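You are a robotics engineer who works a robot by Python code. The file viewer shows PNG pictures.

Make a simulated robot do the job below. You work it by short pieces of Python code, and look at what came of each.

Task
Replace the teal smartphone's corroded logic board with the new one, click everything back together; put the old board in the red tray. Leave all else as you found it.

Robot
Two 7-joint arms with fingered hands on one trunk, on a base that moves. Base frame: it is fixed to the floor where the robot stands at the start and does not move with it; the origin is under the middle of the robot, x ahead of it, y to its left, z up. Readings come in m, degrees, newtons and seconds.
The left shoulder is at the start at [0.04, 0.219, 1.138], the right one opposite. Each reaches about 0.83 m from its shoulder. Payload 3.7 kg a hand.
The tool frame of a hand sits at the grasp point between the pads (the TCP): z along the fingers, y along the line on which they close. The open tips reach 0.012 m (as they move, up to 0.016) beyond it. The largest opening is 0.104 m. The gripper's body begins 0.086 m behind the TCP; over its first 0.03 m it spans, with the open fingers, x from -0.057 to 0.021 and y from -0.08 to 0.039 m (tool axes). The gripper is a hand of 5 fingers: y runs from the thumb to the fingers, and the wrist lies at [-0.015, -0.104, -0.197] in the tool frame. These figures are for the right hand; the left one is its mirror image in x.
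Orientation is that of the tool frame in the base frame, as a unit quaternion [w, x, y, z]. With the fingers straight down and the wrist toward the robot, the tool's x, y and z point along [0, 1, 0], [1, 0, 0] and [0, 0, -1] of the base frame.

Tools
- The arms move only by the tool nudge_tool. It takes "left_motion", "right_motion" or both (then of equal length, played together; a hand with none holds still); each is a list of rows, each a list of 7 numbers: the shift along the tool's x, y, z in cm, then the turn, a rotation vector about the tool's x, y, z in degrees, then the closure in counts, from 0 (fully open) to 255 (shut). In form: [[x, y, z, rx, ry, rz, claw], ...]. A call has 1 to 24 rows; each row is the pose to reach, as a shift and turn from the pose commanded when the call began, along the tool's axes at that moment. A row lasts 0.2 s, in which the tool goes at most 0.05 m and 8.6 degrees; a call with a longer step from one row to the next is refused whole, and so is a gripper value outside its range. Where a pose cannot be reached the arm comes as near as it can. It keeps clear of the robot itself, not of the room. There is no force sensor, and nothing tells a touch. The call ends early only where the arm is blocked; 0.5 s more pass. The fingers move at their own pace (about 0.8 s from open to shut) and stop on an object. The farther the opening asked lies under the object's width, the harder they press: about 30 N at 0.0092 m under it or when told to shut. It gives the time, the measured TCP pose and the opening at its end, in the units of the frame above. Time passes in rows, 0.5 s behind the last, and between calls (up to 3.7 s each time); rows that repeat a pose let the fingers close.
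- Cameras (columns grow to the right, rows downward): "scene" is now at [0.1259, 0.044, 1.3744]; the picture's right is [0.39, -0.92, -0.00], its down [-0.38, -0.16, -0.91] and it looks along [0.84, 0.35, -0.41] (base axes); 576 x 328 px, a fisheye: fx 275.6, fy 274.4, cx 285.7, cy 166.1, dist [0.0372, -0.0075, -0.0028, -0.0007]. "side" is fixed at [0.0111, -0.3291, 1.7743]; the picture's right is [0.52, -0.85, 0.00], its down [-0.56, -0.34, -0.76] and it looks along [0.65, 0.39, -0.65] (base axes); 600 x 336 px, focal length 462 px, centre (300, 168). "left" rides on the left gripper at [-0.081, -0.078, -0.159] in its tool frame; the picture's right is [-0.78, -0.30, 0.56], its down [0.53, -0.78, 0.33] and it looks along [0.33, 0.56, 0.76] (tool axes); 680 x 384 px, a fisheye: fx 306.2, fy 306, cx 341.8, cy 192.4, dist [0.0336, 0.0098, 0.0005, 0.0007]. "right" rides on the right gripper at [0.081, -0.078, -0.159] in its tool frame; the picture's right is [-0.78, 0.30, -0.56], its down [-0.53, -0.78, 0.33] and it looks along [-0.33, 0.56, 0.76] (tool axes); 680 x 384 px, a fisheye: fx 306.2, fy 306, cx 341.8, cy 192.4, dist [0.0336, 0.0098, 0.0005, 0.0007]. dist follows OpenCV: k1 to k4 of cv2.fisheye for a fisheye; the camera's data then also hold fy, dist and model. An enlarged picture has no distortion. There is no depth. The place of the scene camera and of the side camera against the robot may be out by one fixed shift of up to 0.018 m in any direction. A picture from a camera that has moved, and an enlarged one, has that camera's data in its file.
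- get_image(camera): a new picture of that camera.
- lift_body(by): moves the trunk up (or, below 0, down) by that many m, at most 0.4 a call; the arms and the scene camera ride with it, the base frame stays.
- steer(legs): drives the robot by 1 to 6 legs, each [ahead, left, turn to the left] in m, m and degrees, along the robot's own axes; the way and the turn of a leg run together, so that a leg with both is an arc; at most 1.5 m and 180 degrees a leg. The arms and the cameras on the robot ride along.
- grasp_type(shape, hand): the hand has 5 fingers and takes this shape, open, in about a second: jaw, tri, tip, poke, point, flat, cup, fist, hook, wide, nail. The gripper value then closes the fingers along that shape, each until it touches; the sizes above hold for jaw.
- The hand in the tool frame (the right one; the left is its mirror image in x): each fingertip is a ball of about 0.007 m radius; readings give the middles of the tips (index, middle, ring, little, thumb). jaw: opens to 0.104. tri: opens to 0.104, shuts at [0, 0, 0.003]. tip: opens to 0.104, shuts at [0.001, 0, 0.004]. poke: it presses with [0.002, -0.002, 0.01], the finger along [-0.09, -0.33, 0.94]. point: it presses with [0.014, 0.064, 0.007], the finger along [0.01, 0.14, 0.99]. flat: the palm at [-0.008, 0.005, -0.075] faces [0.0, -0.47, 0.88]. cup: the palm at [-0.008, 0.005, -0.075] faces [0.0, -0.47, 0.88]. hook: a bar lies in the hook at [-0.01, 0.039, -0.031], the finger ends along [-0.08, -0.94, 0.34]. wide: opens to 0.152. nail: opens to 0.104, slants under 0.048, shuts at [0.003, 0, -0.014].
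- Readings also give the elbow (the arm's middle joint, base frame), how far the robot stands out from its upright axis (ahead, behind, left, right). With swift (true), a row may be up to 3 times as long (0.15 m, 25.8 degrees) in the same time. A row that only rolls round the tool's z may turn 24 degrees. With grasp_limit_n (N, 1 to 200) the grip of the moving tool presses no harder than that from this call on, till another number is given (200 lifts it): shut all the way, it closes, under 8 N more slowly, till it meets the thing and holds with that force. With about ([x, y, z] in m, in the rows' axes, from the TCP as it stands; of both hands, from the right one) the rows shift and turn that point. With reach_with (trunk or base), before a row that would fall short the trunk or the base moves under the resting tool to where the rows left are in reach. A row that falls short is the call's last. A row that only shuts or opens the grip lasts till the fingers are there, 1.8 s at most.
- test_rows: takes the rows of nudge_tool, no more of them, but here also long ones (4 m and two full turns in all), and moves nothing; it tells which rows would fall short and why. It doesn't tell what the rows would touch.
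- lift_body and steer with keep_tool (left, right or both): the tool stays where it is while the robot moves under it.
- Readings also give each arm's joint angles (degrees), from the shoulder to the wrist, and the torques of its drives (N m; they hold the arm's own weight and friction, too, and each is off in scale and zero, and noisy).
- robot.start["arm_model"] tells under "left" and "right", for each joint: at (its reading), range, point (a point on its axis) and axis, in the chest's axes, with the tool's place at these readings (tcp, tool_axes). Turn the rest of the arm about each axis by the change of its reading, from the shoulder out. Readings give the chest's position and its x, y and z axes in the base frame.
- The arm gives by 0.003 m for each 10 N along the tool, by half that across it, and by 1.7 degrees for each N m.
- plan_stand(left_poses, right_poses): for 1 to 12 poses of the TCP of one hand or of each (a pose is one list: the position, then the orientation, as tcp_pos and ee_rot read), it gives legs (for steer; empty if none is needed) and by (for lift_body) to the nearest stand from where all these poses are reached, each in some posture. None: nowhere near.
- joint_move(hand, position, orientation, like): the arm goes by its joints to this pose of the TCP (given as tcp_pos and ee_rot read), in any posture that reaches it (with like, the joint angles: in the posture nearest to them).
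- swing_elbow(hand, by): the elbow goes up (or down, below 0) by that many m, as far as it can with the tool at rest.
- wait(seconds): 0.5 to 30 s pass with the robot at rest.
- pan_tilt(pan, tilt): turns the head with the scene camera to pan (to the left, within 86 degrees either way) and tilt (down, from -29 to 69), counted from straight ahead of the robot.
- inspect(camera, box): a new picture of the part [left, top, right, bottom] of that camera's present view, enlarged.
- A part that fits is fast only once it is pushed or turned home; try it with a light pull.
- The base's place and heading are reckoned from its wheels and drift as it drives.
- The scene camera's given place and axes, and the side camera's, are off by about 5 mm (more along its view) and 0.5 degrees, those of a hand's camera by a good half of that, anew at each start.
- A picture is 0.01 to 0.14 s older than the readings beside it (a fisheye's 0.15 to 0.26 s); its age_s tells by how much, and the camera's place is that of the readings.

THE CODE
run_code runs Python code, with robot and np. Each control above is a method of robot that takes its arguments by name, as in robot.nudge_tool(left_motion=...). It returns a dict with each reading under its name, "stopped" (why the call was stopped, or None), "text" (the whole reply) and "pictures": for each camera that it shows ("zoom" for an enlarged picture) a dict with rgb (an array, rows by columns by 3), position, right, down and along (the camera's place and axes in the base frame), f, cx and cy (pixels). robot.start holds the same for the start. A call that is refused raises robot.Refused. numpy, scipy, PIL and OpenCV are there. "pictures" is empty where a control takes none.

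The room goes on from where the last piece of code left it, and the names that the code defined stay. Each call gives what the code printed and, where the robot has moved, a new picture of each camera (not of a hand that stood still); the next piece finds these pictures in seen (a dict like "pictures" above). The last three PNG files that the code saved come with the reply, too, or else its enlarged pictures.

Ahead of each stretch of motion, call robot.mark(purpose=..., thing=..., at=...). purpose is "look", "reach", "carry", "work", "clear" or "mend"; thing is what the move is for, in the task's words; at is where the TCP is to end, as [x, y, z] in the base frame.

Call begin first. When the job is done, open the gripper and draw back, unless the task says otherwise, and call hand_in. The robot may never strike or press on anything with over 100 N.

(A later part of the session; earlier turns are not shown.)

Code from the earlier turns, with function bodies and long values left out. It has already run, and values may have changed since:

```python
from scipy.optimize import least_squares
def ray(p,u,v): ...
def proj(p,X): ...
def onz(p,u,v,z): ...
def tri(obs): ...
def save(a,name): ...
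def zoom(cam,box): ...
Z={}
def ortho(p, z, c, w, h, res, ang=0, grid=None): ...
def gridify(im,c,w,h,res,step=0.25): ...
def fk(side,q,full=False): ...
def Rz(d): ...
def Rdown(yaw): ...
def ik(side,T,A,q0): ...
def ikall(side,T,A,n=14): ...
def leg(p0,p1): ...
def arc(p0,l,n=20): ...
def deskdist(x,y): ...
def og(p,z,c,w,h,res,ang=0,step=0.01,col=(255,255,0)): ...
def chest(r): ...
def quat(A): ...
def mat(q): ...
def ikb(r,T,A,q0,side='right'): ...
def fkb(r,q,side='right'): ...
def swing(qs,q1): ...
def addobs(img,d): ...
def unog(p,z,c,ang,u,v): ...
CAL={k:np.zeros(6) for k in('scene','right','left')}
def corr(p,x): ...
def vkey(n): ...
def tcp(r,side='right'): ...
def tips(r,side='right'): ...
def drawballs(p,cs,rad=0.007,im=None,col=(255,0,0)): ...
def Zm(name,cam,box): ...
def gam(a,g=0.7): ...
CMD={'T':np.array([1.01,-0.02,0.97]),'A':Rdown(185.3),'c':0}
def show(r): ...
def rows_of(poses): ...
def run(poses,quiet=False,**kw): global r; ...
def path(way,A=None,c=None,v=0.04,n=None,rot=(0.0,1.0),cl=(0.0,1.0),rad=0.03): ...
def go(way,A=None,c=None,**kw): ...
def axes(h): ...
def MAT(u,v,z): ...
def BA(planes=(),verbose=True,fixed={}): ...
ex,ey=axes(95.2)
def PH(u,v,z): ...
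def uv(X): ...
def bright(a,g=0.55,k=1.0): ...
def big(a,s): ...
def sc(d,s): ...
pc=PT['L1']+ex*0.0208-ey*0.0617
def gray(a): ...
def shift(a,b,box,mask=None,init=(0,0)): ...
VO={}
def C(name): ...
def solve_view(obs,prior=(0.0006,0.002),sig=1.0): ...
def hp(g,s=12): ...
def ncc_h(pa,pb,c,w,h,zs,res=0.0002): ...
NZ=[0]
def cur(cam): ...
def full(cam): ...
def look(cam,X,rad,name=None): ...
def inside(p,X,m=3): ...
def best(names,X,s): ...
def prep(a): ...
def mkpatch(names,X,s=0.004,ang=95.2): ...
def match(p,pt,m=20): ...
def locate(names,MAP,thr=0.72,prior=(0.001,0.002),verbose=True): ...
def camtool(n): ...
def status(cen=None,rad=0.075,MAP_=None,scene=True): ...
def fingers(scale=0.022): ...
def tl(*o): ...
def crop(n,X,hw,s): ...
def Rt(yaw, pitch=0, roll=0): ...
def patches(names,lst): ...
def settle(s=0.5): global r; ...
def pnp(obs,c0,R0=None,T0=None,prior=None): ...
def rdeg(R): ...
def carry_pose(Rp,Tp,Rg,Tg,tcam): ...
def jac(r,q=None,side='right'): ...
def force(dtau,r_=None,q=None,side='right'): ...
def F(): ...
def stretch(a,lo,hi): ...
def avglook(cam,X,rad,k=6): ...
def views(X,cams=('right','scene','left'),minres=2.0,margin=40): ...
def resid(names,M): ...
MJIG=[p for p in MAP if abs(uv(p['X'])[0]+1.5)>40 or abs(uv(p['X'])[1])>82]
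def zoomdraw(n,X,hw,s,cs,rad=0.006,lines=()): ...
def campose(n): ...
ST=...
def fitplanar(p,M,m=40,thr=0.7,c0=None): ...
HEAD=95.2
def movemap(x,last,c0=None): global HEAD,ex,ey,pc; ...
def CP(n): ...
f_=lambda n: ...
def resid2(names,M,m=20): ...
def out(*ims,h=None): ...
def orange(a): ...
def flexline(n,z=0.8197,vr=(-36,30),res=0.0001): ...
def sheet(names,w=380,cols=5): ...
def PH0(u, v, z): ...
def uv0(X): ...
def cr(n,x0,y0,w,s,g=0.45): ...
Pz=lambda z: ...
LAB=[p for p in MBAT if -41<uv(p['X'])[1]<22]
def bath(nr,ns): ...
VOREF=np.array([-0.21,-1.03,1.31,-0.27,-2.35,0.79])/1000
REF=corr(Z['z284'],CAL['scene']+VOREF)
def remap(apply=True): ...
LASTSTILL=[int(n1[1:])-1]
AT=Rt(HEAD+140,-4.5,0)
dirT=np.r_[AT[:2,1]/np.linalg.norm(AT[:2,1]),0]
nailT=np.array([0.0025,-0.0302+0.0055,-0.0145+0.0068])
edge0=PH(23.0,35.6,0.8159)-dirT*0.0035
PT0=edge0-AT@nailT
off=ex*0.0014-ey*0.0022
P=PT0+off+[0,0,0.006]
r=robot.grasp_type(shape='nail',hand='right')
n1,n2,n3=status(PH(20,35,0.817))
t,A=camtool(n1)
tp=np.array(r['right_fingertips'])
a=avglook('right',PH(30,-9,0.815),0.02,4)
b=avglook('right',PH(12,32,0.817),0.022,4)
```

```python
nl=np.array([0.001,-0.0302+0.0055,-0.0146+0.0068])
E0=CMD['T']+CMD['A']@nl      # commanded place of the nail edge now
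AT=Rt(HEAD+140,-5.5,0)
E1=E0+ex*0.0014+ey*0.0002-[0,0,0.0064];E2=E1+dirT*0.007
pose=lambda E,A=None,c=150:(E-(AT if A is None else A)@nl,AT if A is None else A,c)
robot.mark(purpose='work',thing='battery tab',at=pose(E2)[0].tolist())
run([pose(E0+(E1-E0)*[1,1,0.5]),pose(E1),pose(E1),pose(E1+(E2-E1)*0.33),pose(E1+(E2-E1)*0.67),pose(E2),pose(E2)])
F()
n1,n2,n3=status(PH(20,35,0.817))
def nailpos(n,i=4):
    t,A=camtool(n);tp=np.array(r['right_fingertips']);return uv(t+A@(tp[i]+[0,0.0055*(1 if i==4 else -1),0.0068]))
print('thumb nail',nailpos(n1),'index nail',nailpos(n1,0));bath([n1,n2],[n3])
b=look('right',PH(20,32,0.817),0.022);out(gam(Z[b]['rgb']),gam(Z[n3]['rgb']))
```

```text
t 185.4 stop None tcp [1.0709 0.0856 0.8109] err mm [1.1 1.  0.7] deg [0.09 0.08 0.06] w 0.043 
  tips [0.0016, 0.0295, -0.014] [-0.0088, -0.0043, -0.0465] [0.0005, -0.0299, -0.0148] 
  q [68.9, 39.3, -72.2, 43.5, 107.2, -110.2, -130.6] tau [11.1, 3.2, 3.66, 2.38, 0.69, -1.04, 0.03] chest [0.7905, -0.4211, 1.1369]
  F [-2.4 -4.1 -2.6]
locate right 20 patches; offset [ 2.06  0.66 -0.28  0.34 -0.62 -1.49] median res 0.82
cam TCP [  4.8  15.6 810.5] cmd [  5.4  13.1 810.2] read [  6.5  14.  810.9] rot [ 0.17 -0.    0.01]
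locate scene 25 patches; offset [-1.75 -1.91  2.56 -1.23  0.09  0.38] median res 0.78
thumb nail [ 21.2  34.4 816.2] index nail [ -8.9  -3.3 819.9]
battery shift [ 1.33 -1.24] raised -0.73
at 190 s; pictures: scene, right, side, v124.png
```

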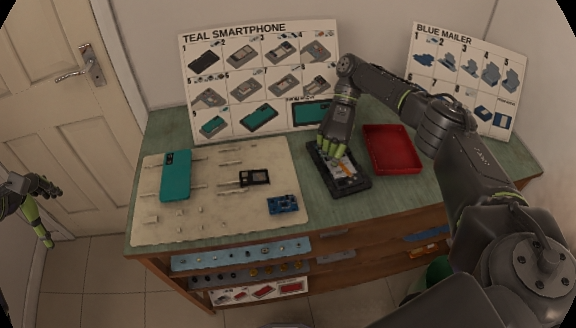

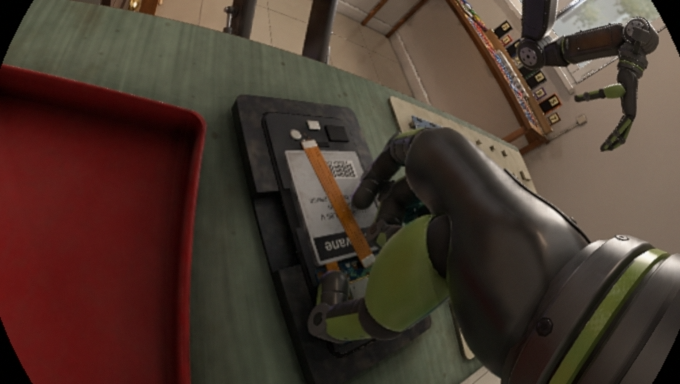

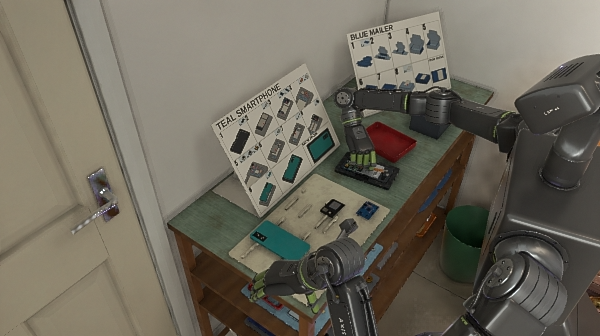

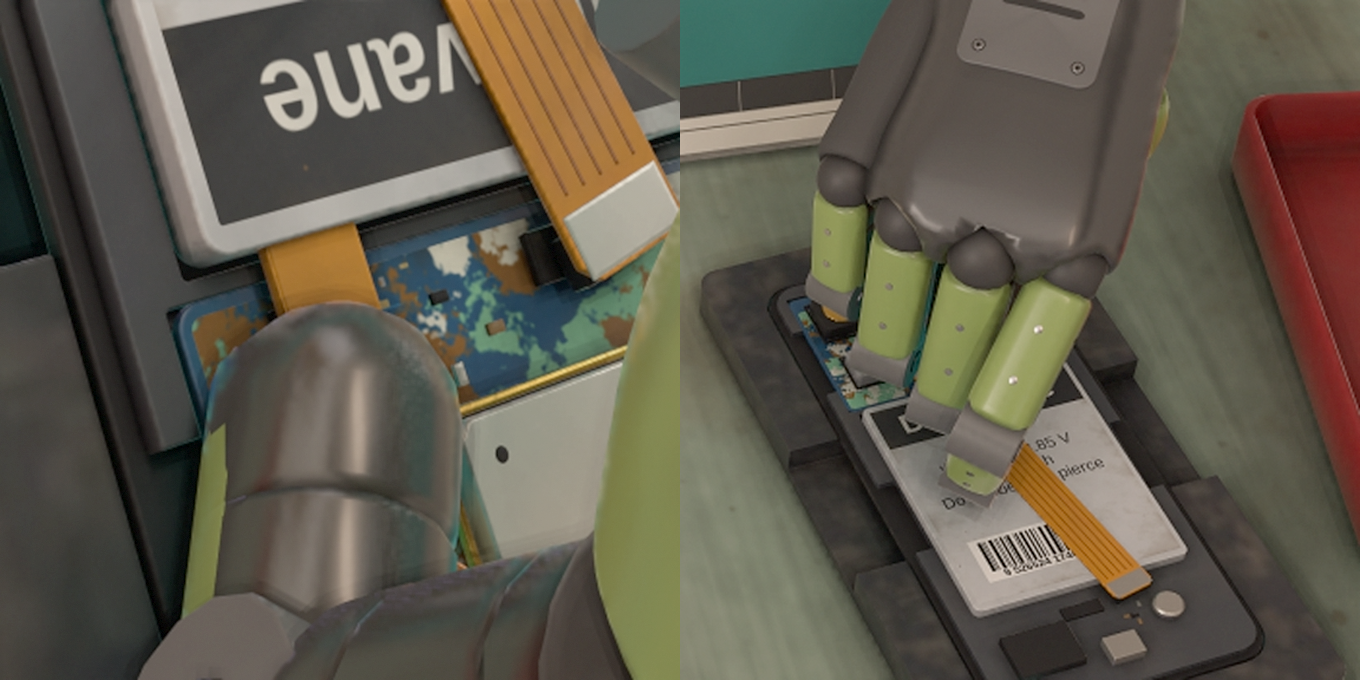

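```python
def bat_tilt(nr,ns):
    a=resid(nr,LAB);b=resid(ns,LAB)
    for row in a:
        m=[x for x in b if abs(x[0]-row[0])<0.1 and abs(x[1]-row[1])<0.1]
        if not m: continue
        X=PH(row[0],row[1],0.8189);g=[]
        for n in(nr[0],ns[0]): d=C(n)['position']-X;g.append(-np.array([d@ex,d@ey])/d[2])
        h=(row[2:4]-m[0][2:4])@(g[0]-g[1])/((g[0]-g[1])@(g[0]-g[1]));print('  at',row[:2],'shift',np.round(row[2:4]-g[0]*h,2),'h %.2f'%h)
n1,n2,n3=status(PH(10,10,0.817));bat_tilt([n1,n2],[n3]);print('thumb nail',nailpos(n1))
E3=E2+[0,0,0.0055]
run([pose(E2+[0,0,0.002]),pose(E2+[0,0,0.004]),pose(E3),pose(E3)])
settle();F()
n1,n2,n3=status(PH(10,10,0.817));print('thumb nail',nailpos(n1))
b=look('right',PH(20,32,0.817),0.022);out(gam(Z[b]['rgb']),gam(Z[n3]['rgb']))
bat_tilt([n1,n2],[n3])
```

```text
locate right 22 patches; offset [ 1.88  0.69 -0.26  0.41 -0.18 -1.5 ] median res 0.72
cam TCP [  4.8  15.5 810.5] cmd [  5.4  13.1 810.2] read [  6.5  14.  810.9] rot [ 0.15  0.02 -0.02]
locate scene 33 patches; offset [-0.34 -2.89  1.56 -2.62 -2.25  1.5 ] median res 0.56
  at [24. 12.] shift [-0.25 -0.37] h 0.00
  at [ 8. -0.] shift [-0.31 -0.26] h 0.07
  at [15. -0.] shift [-0.36 -0.27] h 0.04
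  at [ 15. -10.] shift [-0.39 -0.31] h 0.03
  at [-21. -26.] shift [-0.39 -0.29] h 0.06
  at [-21. -35.] shift [-0.24 -0.36] h 0.06
thumb nail [ 21.3  34.4 816.2]
t 190.5 stop None tcp [1.0697 0.085  0.8163] err mm [-0.1  0.4  0.6] deg [-0.02  0.12  0.06] w 0.0435 
  tips [0.0016, 0.0295, -0.014] [-0.0088, -0.0043, -0.0465] [0.0005, -0.0299, -0.0148] 
  q [69.1, 39.6, -71.9, 44.2, 107.3, -110.6, -130.0] tau [12.61, 2.61, 4.57, 2.45, 0.83, -1.12, 0.08] chest [0.7909, -0.4222, 1.1363]
t 191.4 stop None tcp [1.0696 0.085  0.8164] err mm [-0.2  0.4  0.7] deg [-0.02  0.12  0.06] w 0.0435 
  tips [0.0016, 0.0295, -0.014] [-0.0088, -0.0043, -0.0465] [0.0005, -0.0299, -0.0148] 
  q [69.1, 39.6, -71.9, 44.2, 107.3, -110.6, -130.0] tau [12.53, 2.77, 4.41, 2.19, 0.8, -1.09, 0.03] chest [0.791, -0.4222, 1.1363]
  F [-2. -3. -0.]
locate right 23 patches; offset [ 2.27  0.52 -0.13 -1.   -1.55 -0.5 ] median res 0.59
cam TCP [  4.5  15.8 815.3] cmd [  5.4  13.1 815.7] read [  5.2  13.5 816.4] rot [0.05 0.03 0.01]
locate scene 17 patches; offset [-1.08 -1.43  1.72 -0.69 -1.04  0.5 ] median res 0.47
thumb nail [ 21.   34.6 820.9]
  at [ 15. -10.] shift [ 1.29 -1.58] h 1.85
  at [-21. -26.] shift [ 1.24 -1.57] h 0.39
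  at [-21. -35.] shift [-0.34 -0.49] h 0.69
at 197 s; pictures: scene, right, side, v125.png
```

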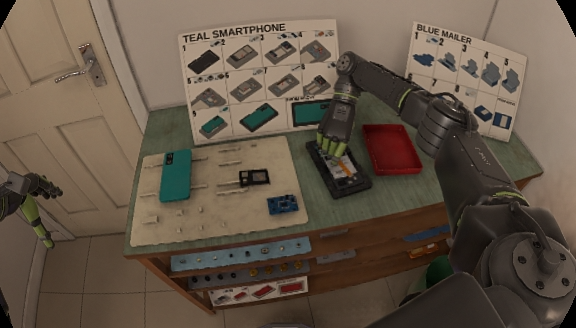

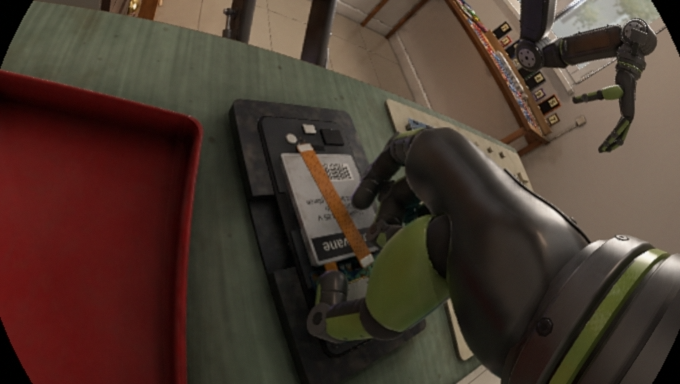

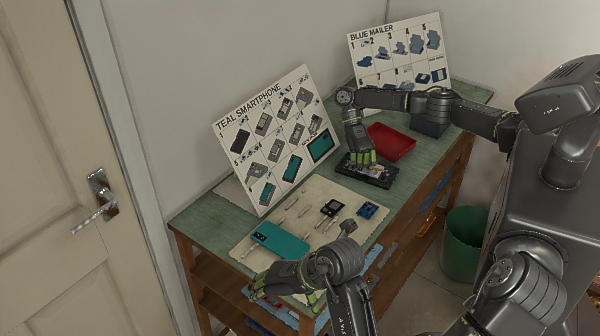

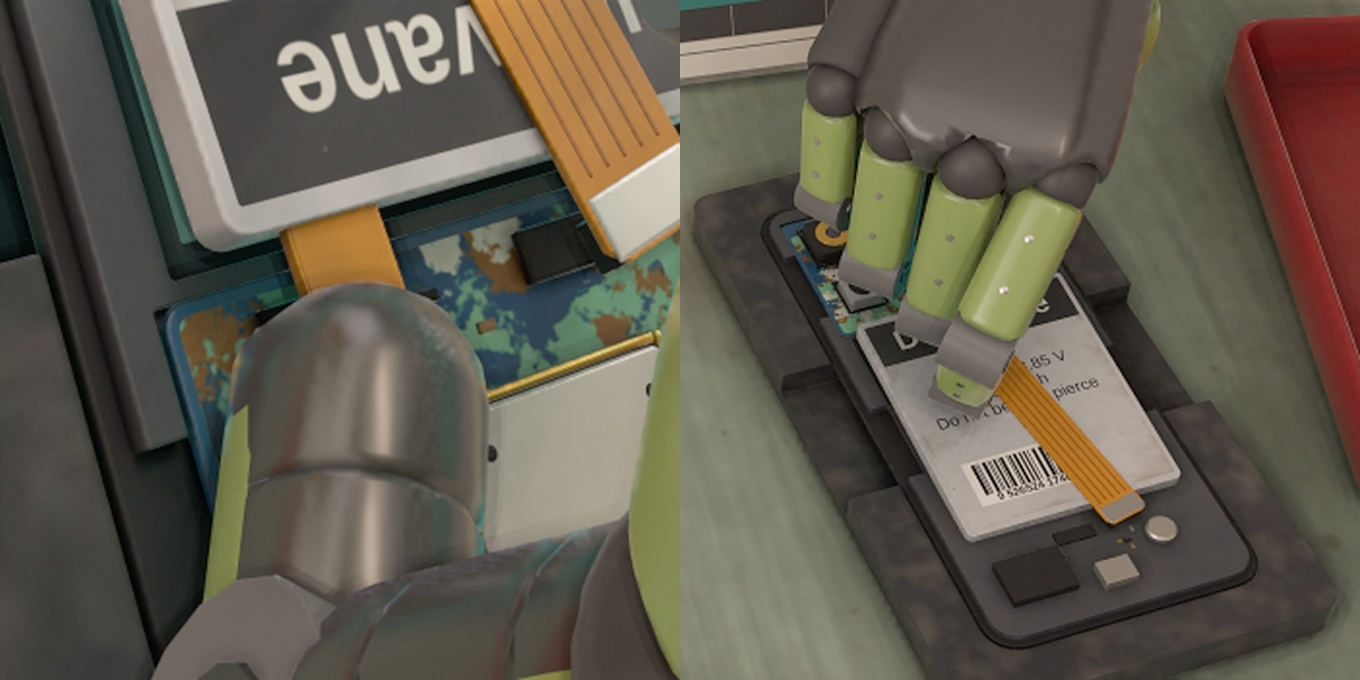

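```python
def tool_overlay(n,ys,zs,x=0.001,rad=0.0073):
    t,A=camtool(n);return drawballs(C(n),[t+A@np.array([x,y,z]) for y,z in zip(ys,zs)],rad,bright(Z[n]['rgb'],0.6))
for n in('z62','z63','z67','z68','z77','z78','z84','z85','z134'):
    t,A=camtool(n);print(n,uv0(t),np.round(rdeg(A@Rdown(185.2).T),1),vkey(n) in VO)
out(tool_overlay('z63',[0.035,-0.036],[-0.014,-0.0145]),tool_overlay('z78',[0.035,-0.036],[-0.014,-0.0145]),tool_overlay('z134',[0.035,-0.036],[-0.014,-0.0145]))
t,A=camtool('z63')
ims=[]
for n in('z66','z70','z72'):
    ims.append(big(drawballs(C(n),[t+A@np.array([0.001,y,z]) for y,z in((0.035,-0.014),(-0.036,-0.0145))],0.0073,bright(Z[n]['rgb'],0.6))[100:420,:420],1.5))
out(*ims)
```

```text
z62 [ -3.   51.7 849.7] [-0.2  0.  -0. ] True
z63 [ -3.   51.7 849.7] [-0.2  0.  -0. ] True
z67 [ -3.   51.7 849.7] [-0.2  0.  -0. ] True
z68 [ -3.   51.7 849.7] [-0.2  0.  -0. ] True
z77 [  8.4  55.2 822.3] [ -3.9  -3.9 -90.1] True
z78 [  8.4  55.2 822.3] [ -3.9  -3.9 -90.1] True
z84 [  8.5  51.7 811.8] [ -4.1  -4.1 -90. ] True
z85 [  8.5  51.7 811.8] [ -4.1  -4.1 -90. ] True
z134 [-181.7   37.   866.3] [  0.   -0.1 -10.1] False
scaled by 0.9412
at 197 s; pictures: v126.png, v127.png
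```

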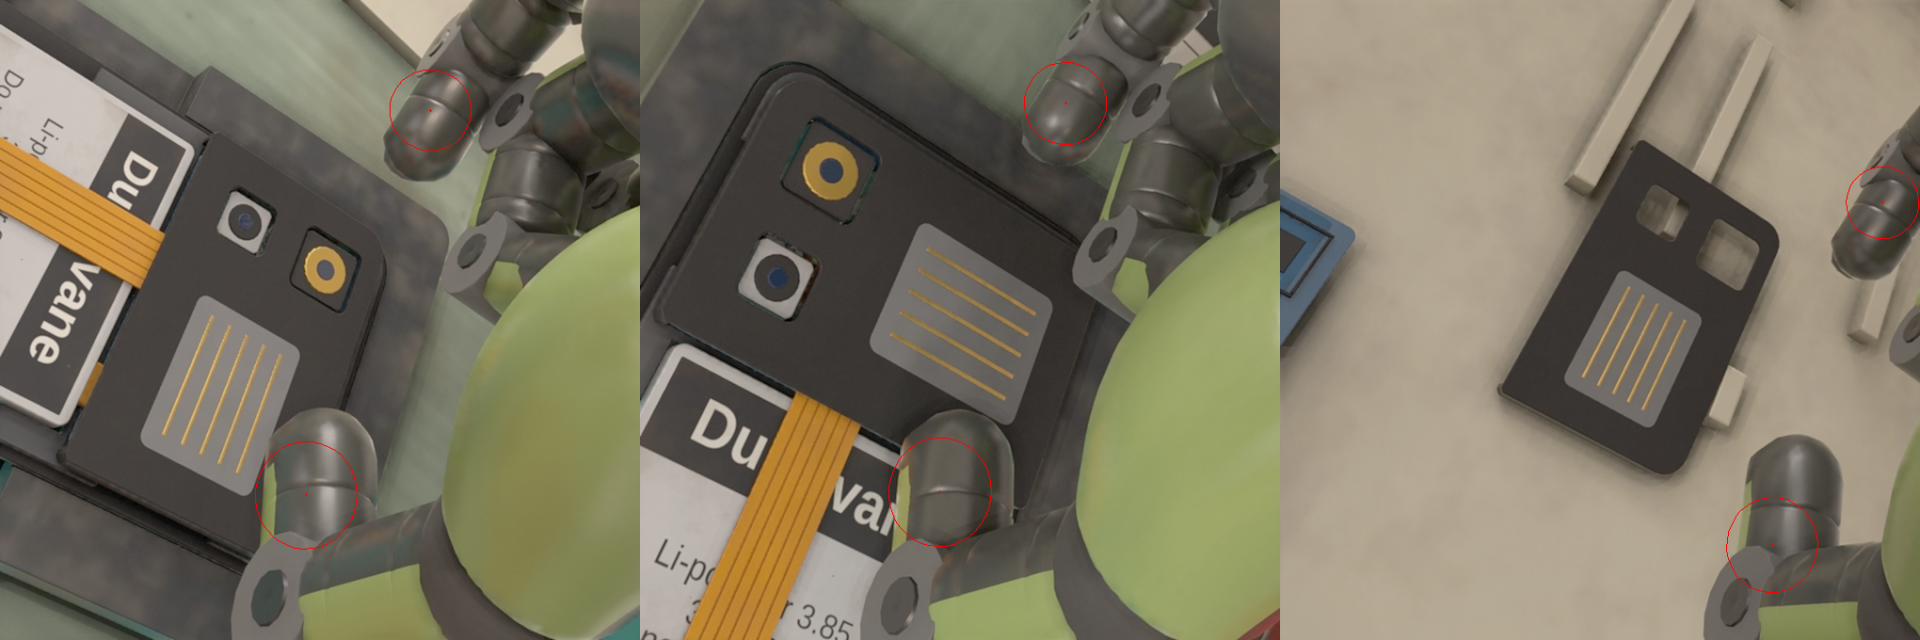

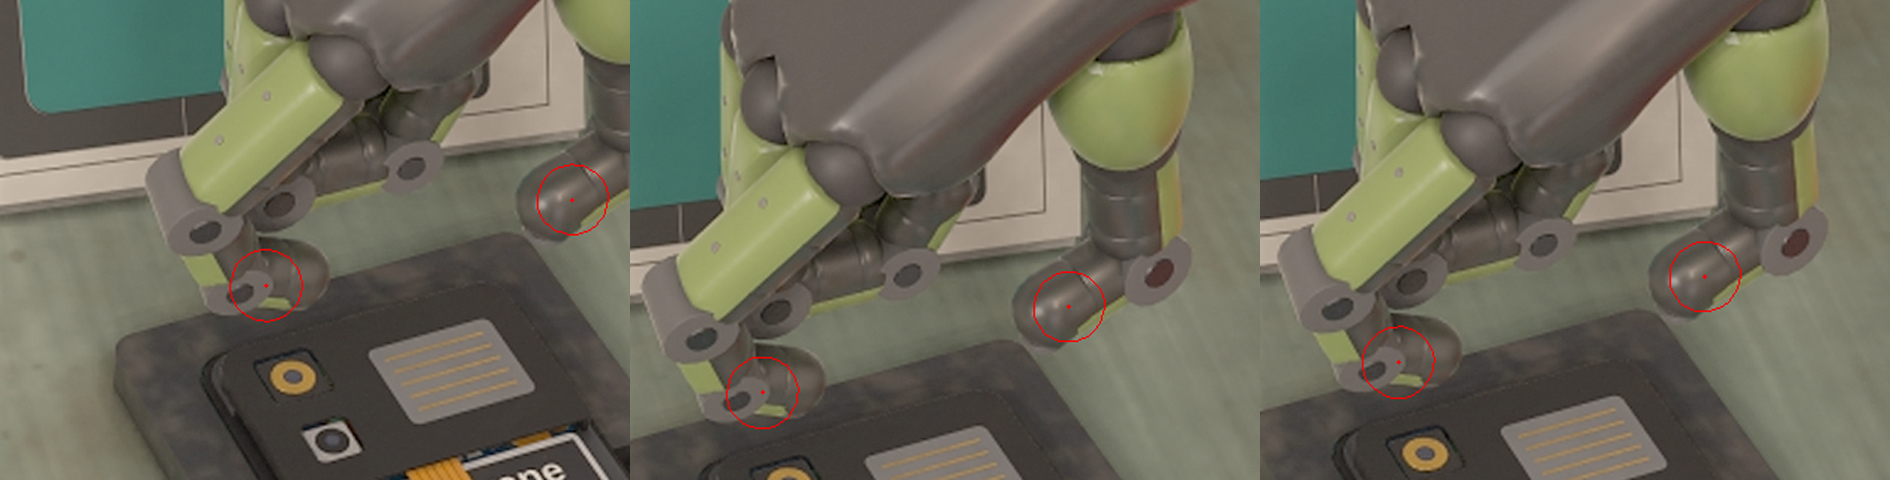

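```python
AB=Rdown(HEAD+90)
PB=PH(-1.2,2.0,0.829)
robot.mark(purpose='reach',thing='battery',at=PB.tolist())
E4=E2+[0,0,0.0013];E5=E4-dirT*0.0065
run([pose(E2+[0,0,0.0035]),pose(E4-dirT*0.001),pose(E5),pose(E5+[0,0,0.004])],quiet=True)
go([CMD['T']+[0,0,0.014],PB+[0,0,0.004],PB],AB,110,n=12,cl=(0.3,0.8),rot=(0.1,1),rad=0.008)
settle()
n1,n2,n3=status(PH(0,0,0.82))
free=np.array(r['right_joint torques'])
t,A=camtool(n1);tp=np.array(r['right_fingertips']);print([uv(t+A@tp[i]) for i in(0,4)])
bath([n1,n2],[n3])
out(gam(Z[n2]['rgb']),gam(Z[n3]['rgb']))
```

```text
t 202.6 stop None tcp [1.064  0.0734 0.8284] err mm [ 0.1  0.2 -0.6] deg [-0.32 -0.01  0.28] w 0.0592 
  tips [0.0003, 0.0371, -0.0046] [-0.0088, -0.0043, -0.0465] [0.0006, -0.0373, -0.0068] 
  q [60.3, 62.3, -67.2, 79.5, 114.0, -74.2, -78.8] tau [9.43, 6.08, 7.08, 1.59, 0.58, -0.01, -0.04] chest [0.7898, -0.4223, 1.1381]
t 203.1 stop None tcp [1.0642 0.0732 0.8284] err mm [ 0.3  0.  -0.6] deg [-0.32 -0.01  0.28] w 0.0592 
  tips [0.0003, 0.0371, -0.0046] [-0.0088, -0.0043, -0.0465] [0.0006, -0.0373, -0.0068] 
  q [60.3, 62.3, -67.2, 79.5, 114.0, -74.2, -78.9] tau [9.87, 6.03, 6.64, 1.77, 0.5, 0.06, -0.03] chest [0.7898, -0.4223, 1.1381]
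locate right 26 patches; offset [ 1.07 -0.2   1.34 -0.9   0.38 -3.58] median res 0.60
cam TCP [ -2.5   4.4 829.1] cmd [ -1.2   2.  829. ] read [ -0.9   2.  828.4] rot [-0.03 -0.23  0.22]
locate scene 34 patches; offset [-0.59 -1.5   1.49 -0.67 -1.97  0.73] median res 0.73
[array([-39.6,   4. , 833.5]), array([ 34.8,   3.9, 836. ])]
battery shift [-0.25  0.05] raised 0.07
at 203 s; pictures: scene, right, side, v128.png
```

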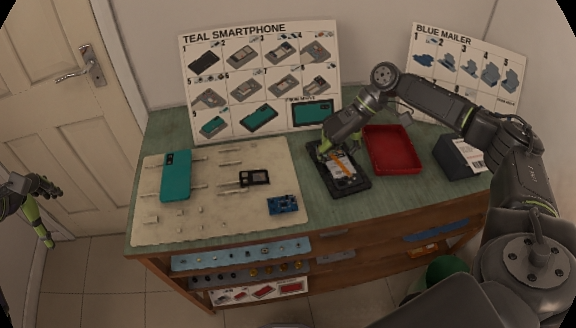

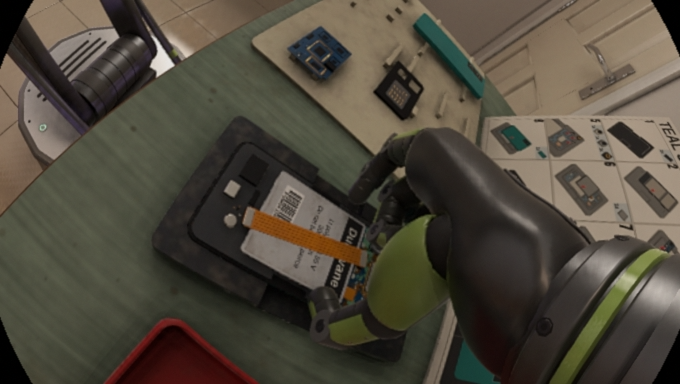

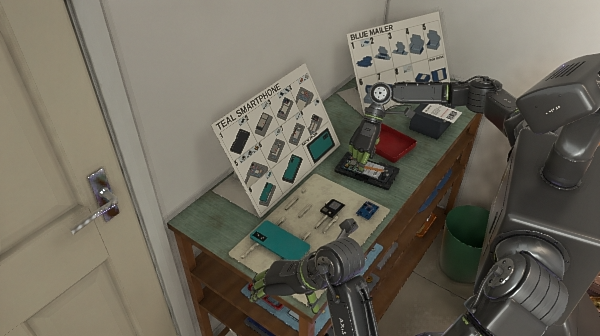

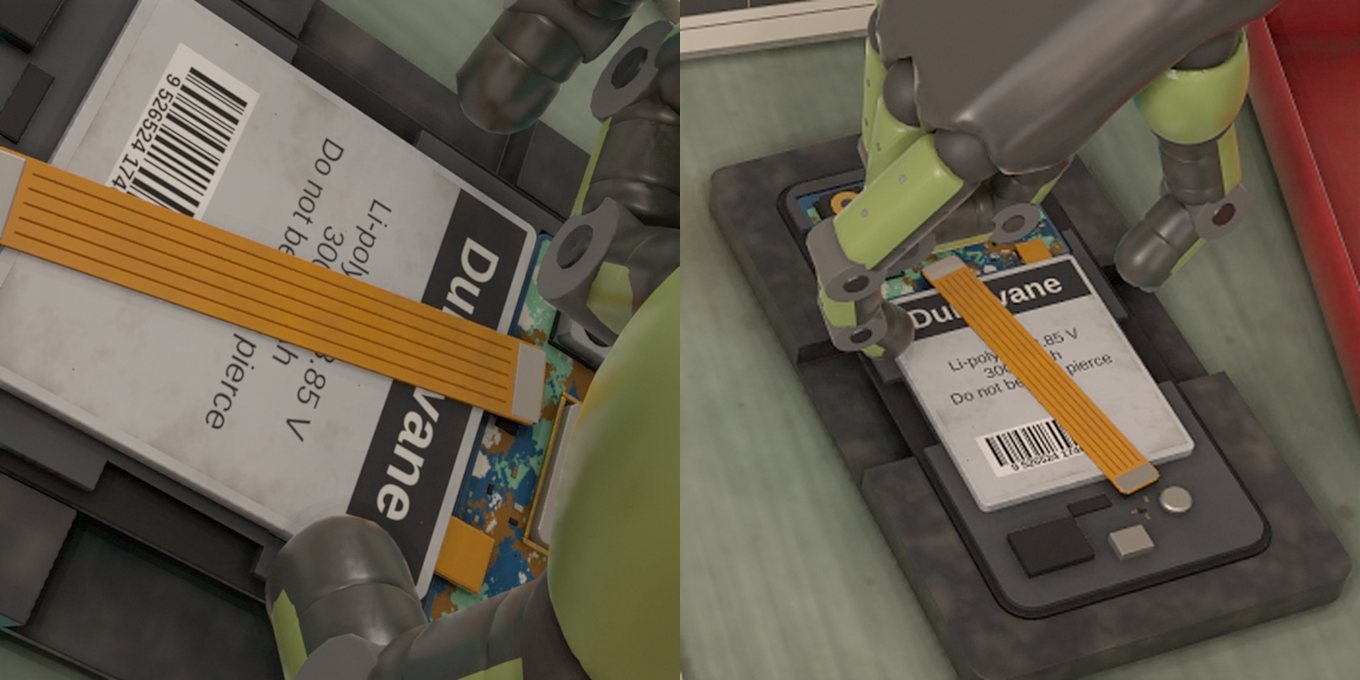

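```python
AB=Rt(HEAD+90,-1.0,0)
PB=PH(-0.5,1.4,0.8185)
go([PB],AB,119,n=4,cl=(0,0.25))
settle();F()
n1,n2,n3=status(PH(0,0,0.82))
t,A=camtool(n1);tp=np.array(r['right_fingertips']);print([uv(t+A@tp[i]) for i in(0,4)])
a=look('right',PH(-33,3,0.818),0.016);b=look('scene',PH(0,3,0.82),0.05)
out(bright(Z[a]['rgb'],0.55),gam(Z[n2]['rgb']),gam(Z[b]['rgb']))
```

```text
t 204.1 stop None tcp [1.0642 0.0736 0.8178] err mm [-0.4  1.  -0.7] deg [ 0.03 -0.03 -0.28] w 0.0557 
  tips [0.0005, 0.034, -0.0081] [-0.0088, -0.0043, -0.0465] [0.0002, -0.036, -0.0085] 
  q [58.5, 62.1, -66.8, 78.6, 114.8, -72.8, -80.5] tau [9.6, 5.79, 6.74, 1.59, 0.53, 0.13, -0.05] chest [0.7899, -0.4224, 1.1381]
t 204.6 stop None tcp [1.064  0.0737 0.8178] err mm [-0.6  1.1 -0.7] deg [ 0.03 -0.03 -0.2 ] w 0.0557 
  tips [0.0005, 0.034, -0.0081] [-0.0088, -0.0043, -0.0465] [0.0002, -0.036, -0.0085] 
  q [58.5, 62.1, -66.8, 78.6, 114.8, -72.8, -80.5] tau [10.19, 6.32, 6.88, 1.88, 0.52, 0.07, -0.01] chest [0.7899, -0.4223, 1.1381]
  F [0.3 0.  0.8]
locate right 24 patches; offset [ 1.49 -0.77  2.02 -1.51  1.67 -1.58] median res 0.61
cam TCP [ -2.4   4.3 818. ] cmd [ -0.5   1.4 818.5] read [ -1.1   2.5 817.8] rot [ 0.16 -0.2  -0.22]
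locate scene 34 patches; offset [-0.57 -1.52  1.63 -0.66 -1.98  0.99] median res 0.63
[array([-36.3,   3.9, 826.6]), array([ 33.7,   4. , 826. ])]
scaled by 0.9412
at 205 s; pictures: scene, right, side, v129.png
```

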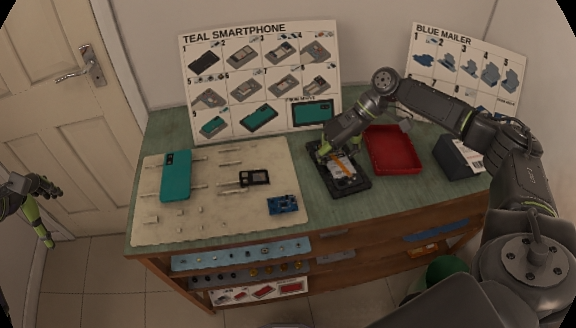

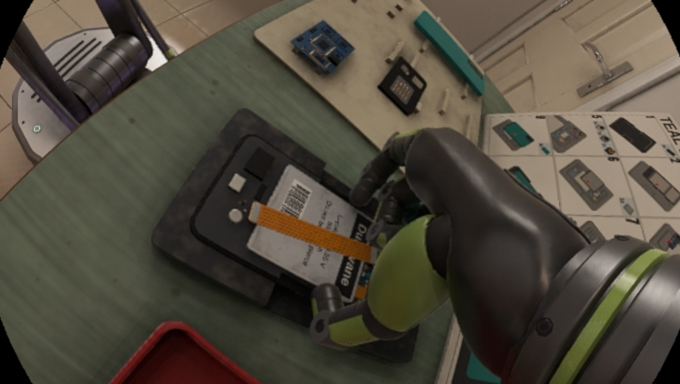

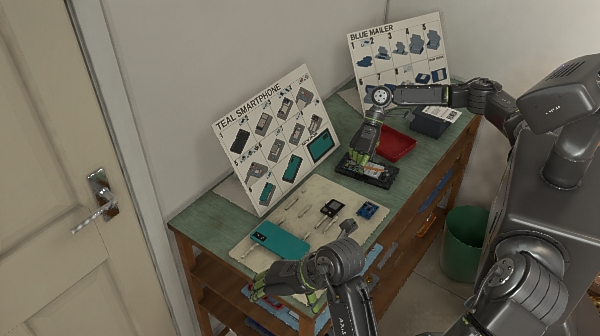

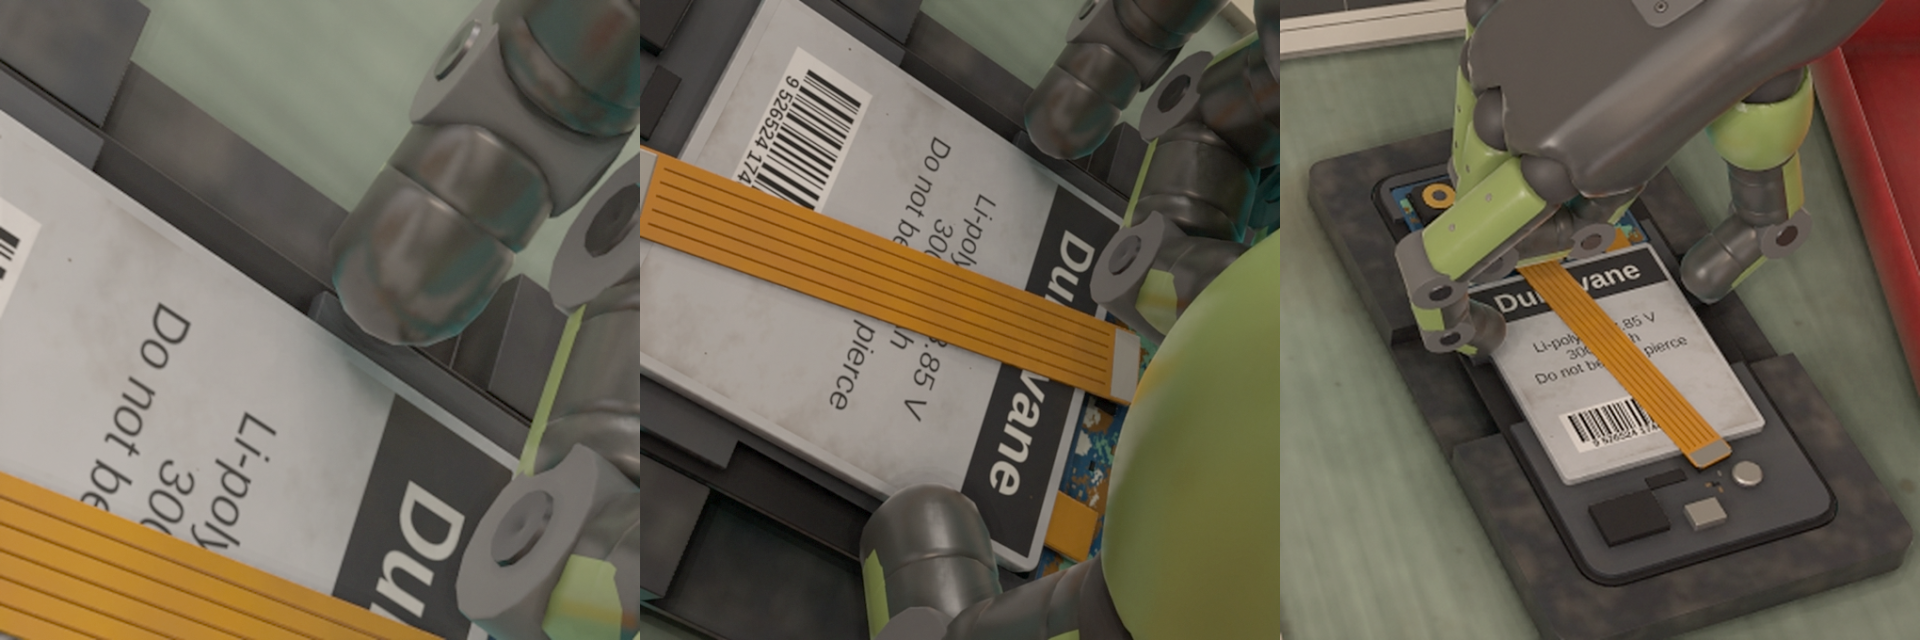

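```python
def fitsphere(obs,X0,r0=None):
    R=[ray(p,u,v) for p,u,v in obs]
    def f(x):
        X=X0+x[:3]/1000;rr=x[3] if r0 is None else r0
        return np.array([np.linalg.norm(np.cross(X-o,d/np.linalg.norm(d)))*1000-rr for o,d in R]+[0.001*(x[3]-7.3)])
    s=least_squares(f,[0,0,0,7.3]);return X0+s.x[:3]/1000,s.x[3],np.round(s.fun[:-1],2)
cv=lambda n,x0,y0,s,pts:[(C(n),x0+(x+0.5)/s-0.5,y0+(y+0.5)/s-0.5) for x,y in pts]
oi=cv('z172',300,140,3,[(66,165),(105,285),(130,325),(185,372),(245,400),(330,405),(400,385),(452,358)])+cv('z171',240,200,6,[(170,258),(220,272),(262,310),(288,375),(275,430),(250,478)])
X,rr,e=fitsphere(oi,PH0(-17,-9,0.826));print('index ball',uv0(X),rr,e)
for p,u,v in cv('z172',300,140,3,[(72,290),(85,320),(140,365),(185,395),(235,420)]): print('  nail',uv0(onz(p,u,v,0.8191)))
ot=cv('z171',240,200,6,[(410,180),(385,230),(385,290),(410,345),(450,390),(500,410)])+[(C('z172'),x/1.2016,y/1.2016) for x,y in [(302,480),(330,432),(370,407),(410,399),(455,405),(500,435),(524,485)]]
X,rr,e=fitsphere(ot,PH0(6,-9,0.826));print('thumb ball',uv0(X),rr,e)
for p,u,v in cv('z171',240,200,6,[(440,395),(470,420),(510,428),(550,420)]): print('  nail',uv0(onz(p,u,v,0.8191)))
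print('TCP',uv0(camtool('z172')[0]))
na_=avglook('right',PH(-34,4,0.820),0.012,3);nb_=avglook('scene',PH(-1,4,0.822),0.045,3)
out(big(bright(Z[na_]['rgb'],0.45),1.2),big(bright(Z[nb_]['rgb'][200:400,:],0.5),1.9)[:,:1100] if False else big(bright(Z[nb_]['rgb'],0.5),1.8)[150:966])
print(na_,nb_)
```

```text
index ball [-16.9  -9.6 825.8] 7.090788248592461 [ 0.29 -0.03  0.03  0.02  0.05 -0.04 -0.1   0.01 -0.11  0.12  0.13  0.14 -0.28 -0.24]
  nail [-12.9 -12.6 819.1]
  nail [-12.2 -11.8 819.1]
  nail [-11.9  -9.5 819.1]
  nail [-11.9  -7.7 819.1]
  nail [-12.1  -5.7 819.1]
thumb ball [  6.   -8.8 826.5] 7.987171868426476 [-0.55 -0.21 -0.06  0.01  0.36  0.35 -0.15 -0.16 -0.25 -0.19  0.09  0.38  0.37]
  nail [  0.7 -10.4 819.1]
  nail [  1.4 -12.5 819.1]
  nail [  3.  -13.7 819.1]
  nail [  5.2 -13.9 819.1]
TCP [ -8.   -6.4 810. ]
z442 z445
at 205 s; pictures: v130.png
```

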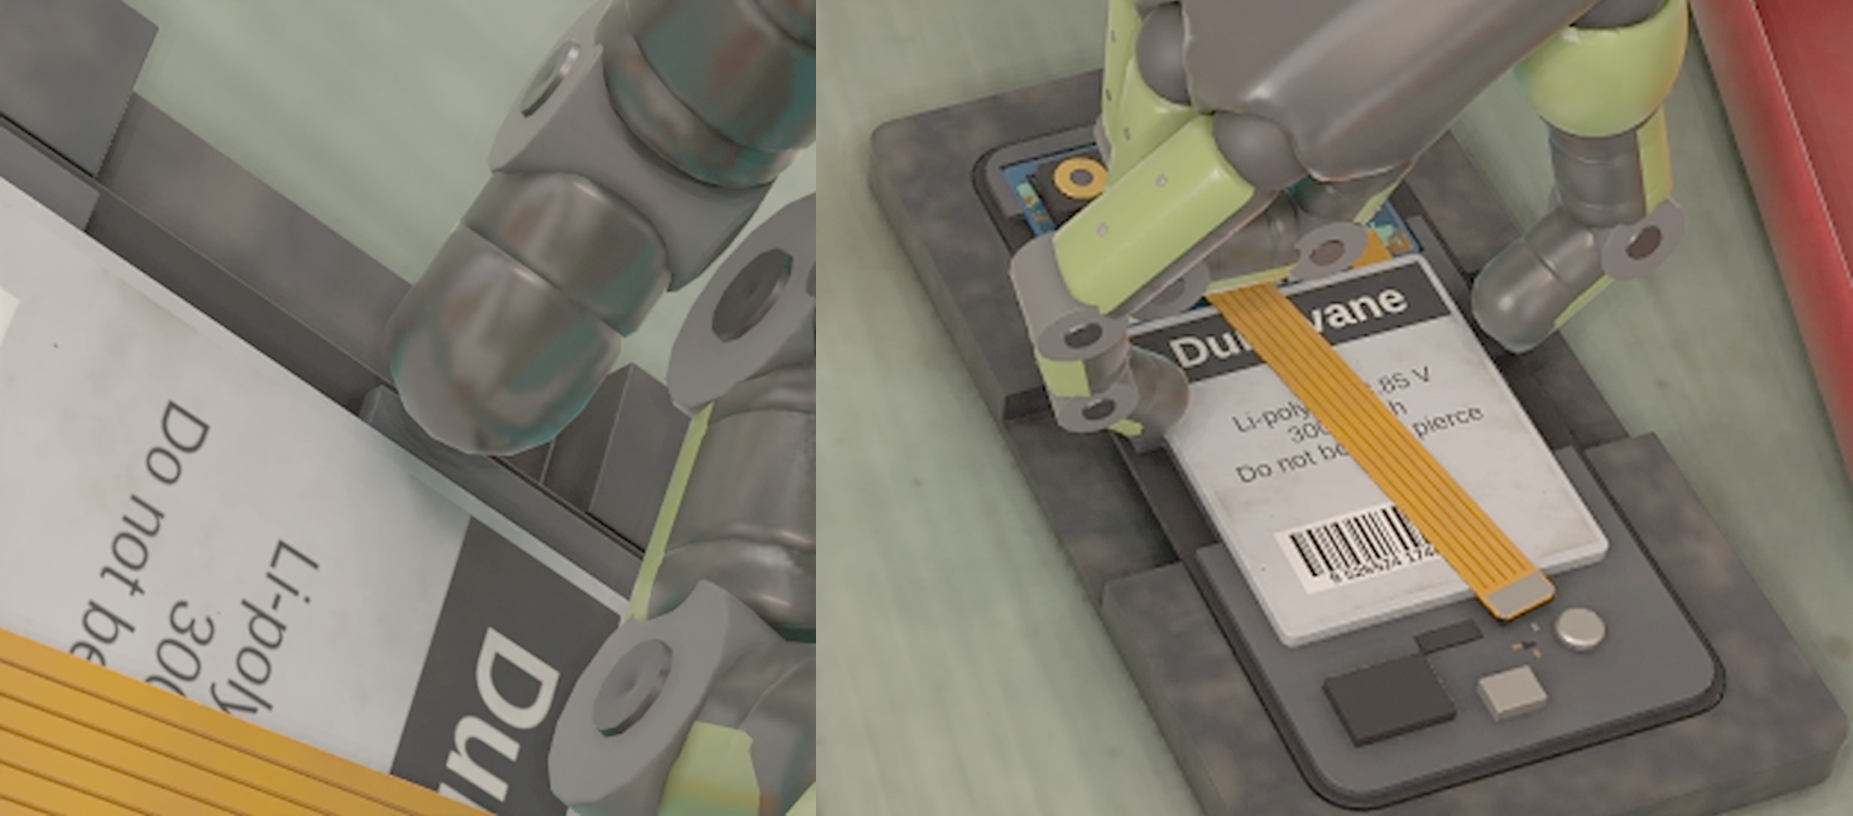

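```python
nc_=avglook('right',PH(33,4,0.824),0.012,3)
t,A=camtool(n1);tp=np.array(r['right_fingertips'])
ci=t+A@tp[0]+[0,0,0.0013];ct=t+A@tp[4]+[0,0,0.002]
def ov(n,c,rad,hw,s): return zoomdraw(n,c,hw,s,[c],rad)
out(np.vstack([np.hstack([ov(na_,ci,0.0071,200,2),ov(nc_,ct,0.008,200,2)]),np.hstack([ov(nb_,ci,0.0071,50,8),ov(nb_,ct,0.008,50,8)])]))
print(uv(ci),uv(ct))
```

```text
[-36.3   3.9 827.9] [ 33.7   4.  828. ]
at 205 s; pictures: v131.png
```

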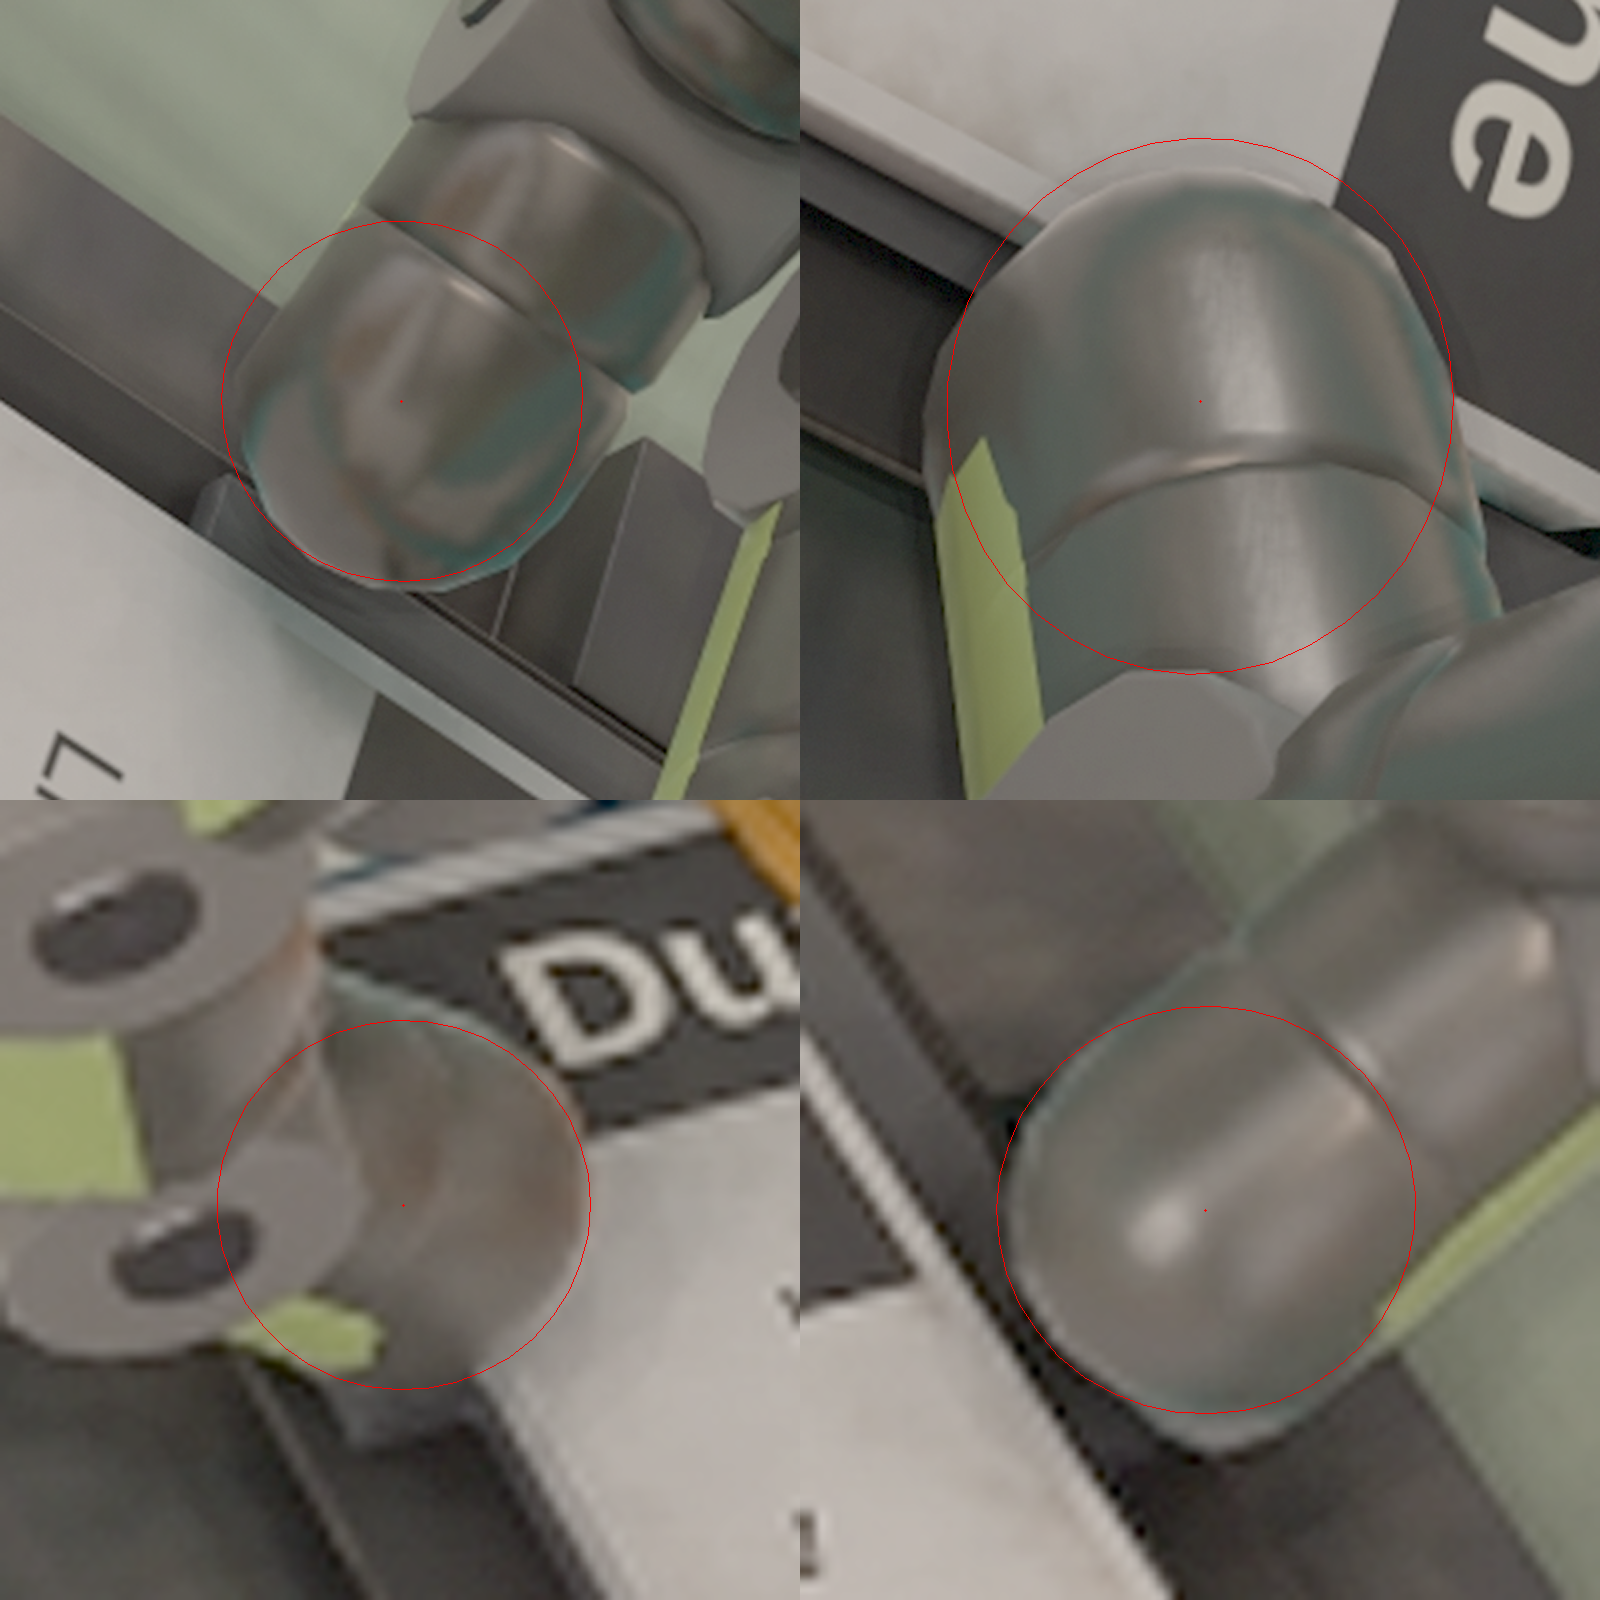

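```python
PB=PH(-1.1,1.4,0.8123)
run([(PH(-1.2,1.4,0.816),AB,119),(PB,AB,119),(PB,AB,119),(PB,AB,142)],grasp_limit_n=5)
F()
n1,n2,n3=status(PH(0,0,0.82))
t,A=camtool(n1);tp=np.array(r['right_fingertips']);print([uv(t+A@tp[i]) for i in(0,4)]);bath([n1,n2],[n3])
a=look('right',PH(-33,3,0.818),0.016);b=look('scene',PH(0,3,0.82),0.05)
out(bright(Z[a]['rgb'],0.55),gam(Z[n2]['rgb']),gam(Z[b]['rgb']))
```

```text
t 206.1 stop None tcp [1.063  0.0746 0.8129] err mm [-1.   2.   0.6] deg [ 0.03 -0.03 -0.2 ] w 0.0531 
  tips [0.0002, 0.0317, -0.0098] [-0.0096, -0.0044, -0.0531] [-0.0003, -0.0336, -0.0112] 
  q [58.1, 61.8, -66.9, 78.2, 114.7, -72.4, -80.9] tau [9.0, 6.1, 6.35, 1.77, 0.41, 0.1, -0.03] chest [0.7898, -0.4224, 1.1381]
  F [-0.3  0.1 -1.3]
locate right 23 patches; offset [ 2.01 -1.3   0.35 -1.52  0.58 -2.19] median res 0.54
cam TCP [ -3.2   4.6 813.5] cmd [ -1.1   1.4 812.3] read [ -2.    3.5 812.9] rot [ 0.22 -0.15 -0.25]
locate scene 34 patches; offset [-0.61 -1.64  1.42 -0.89 -1.93  0.6 ] median res 0.63
[array([-34.7,   4.5, 823.7]), array([ 30.6,   4.8, 824.2])]
battery shift [-0.33 -0.07] raised 0.06
scaled by 0.9412
at 209 s; pictures: scene, right, side, v132.png
```

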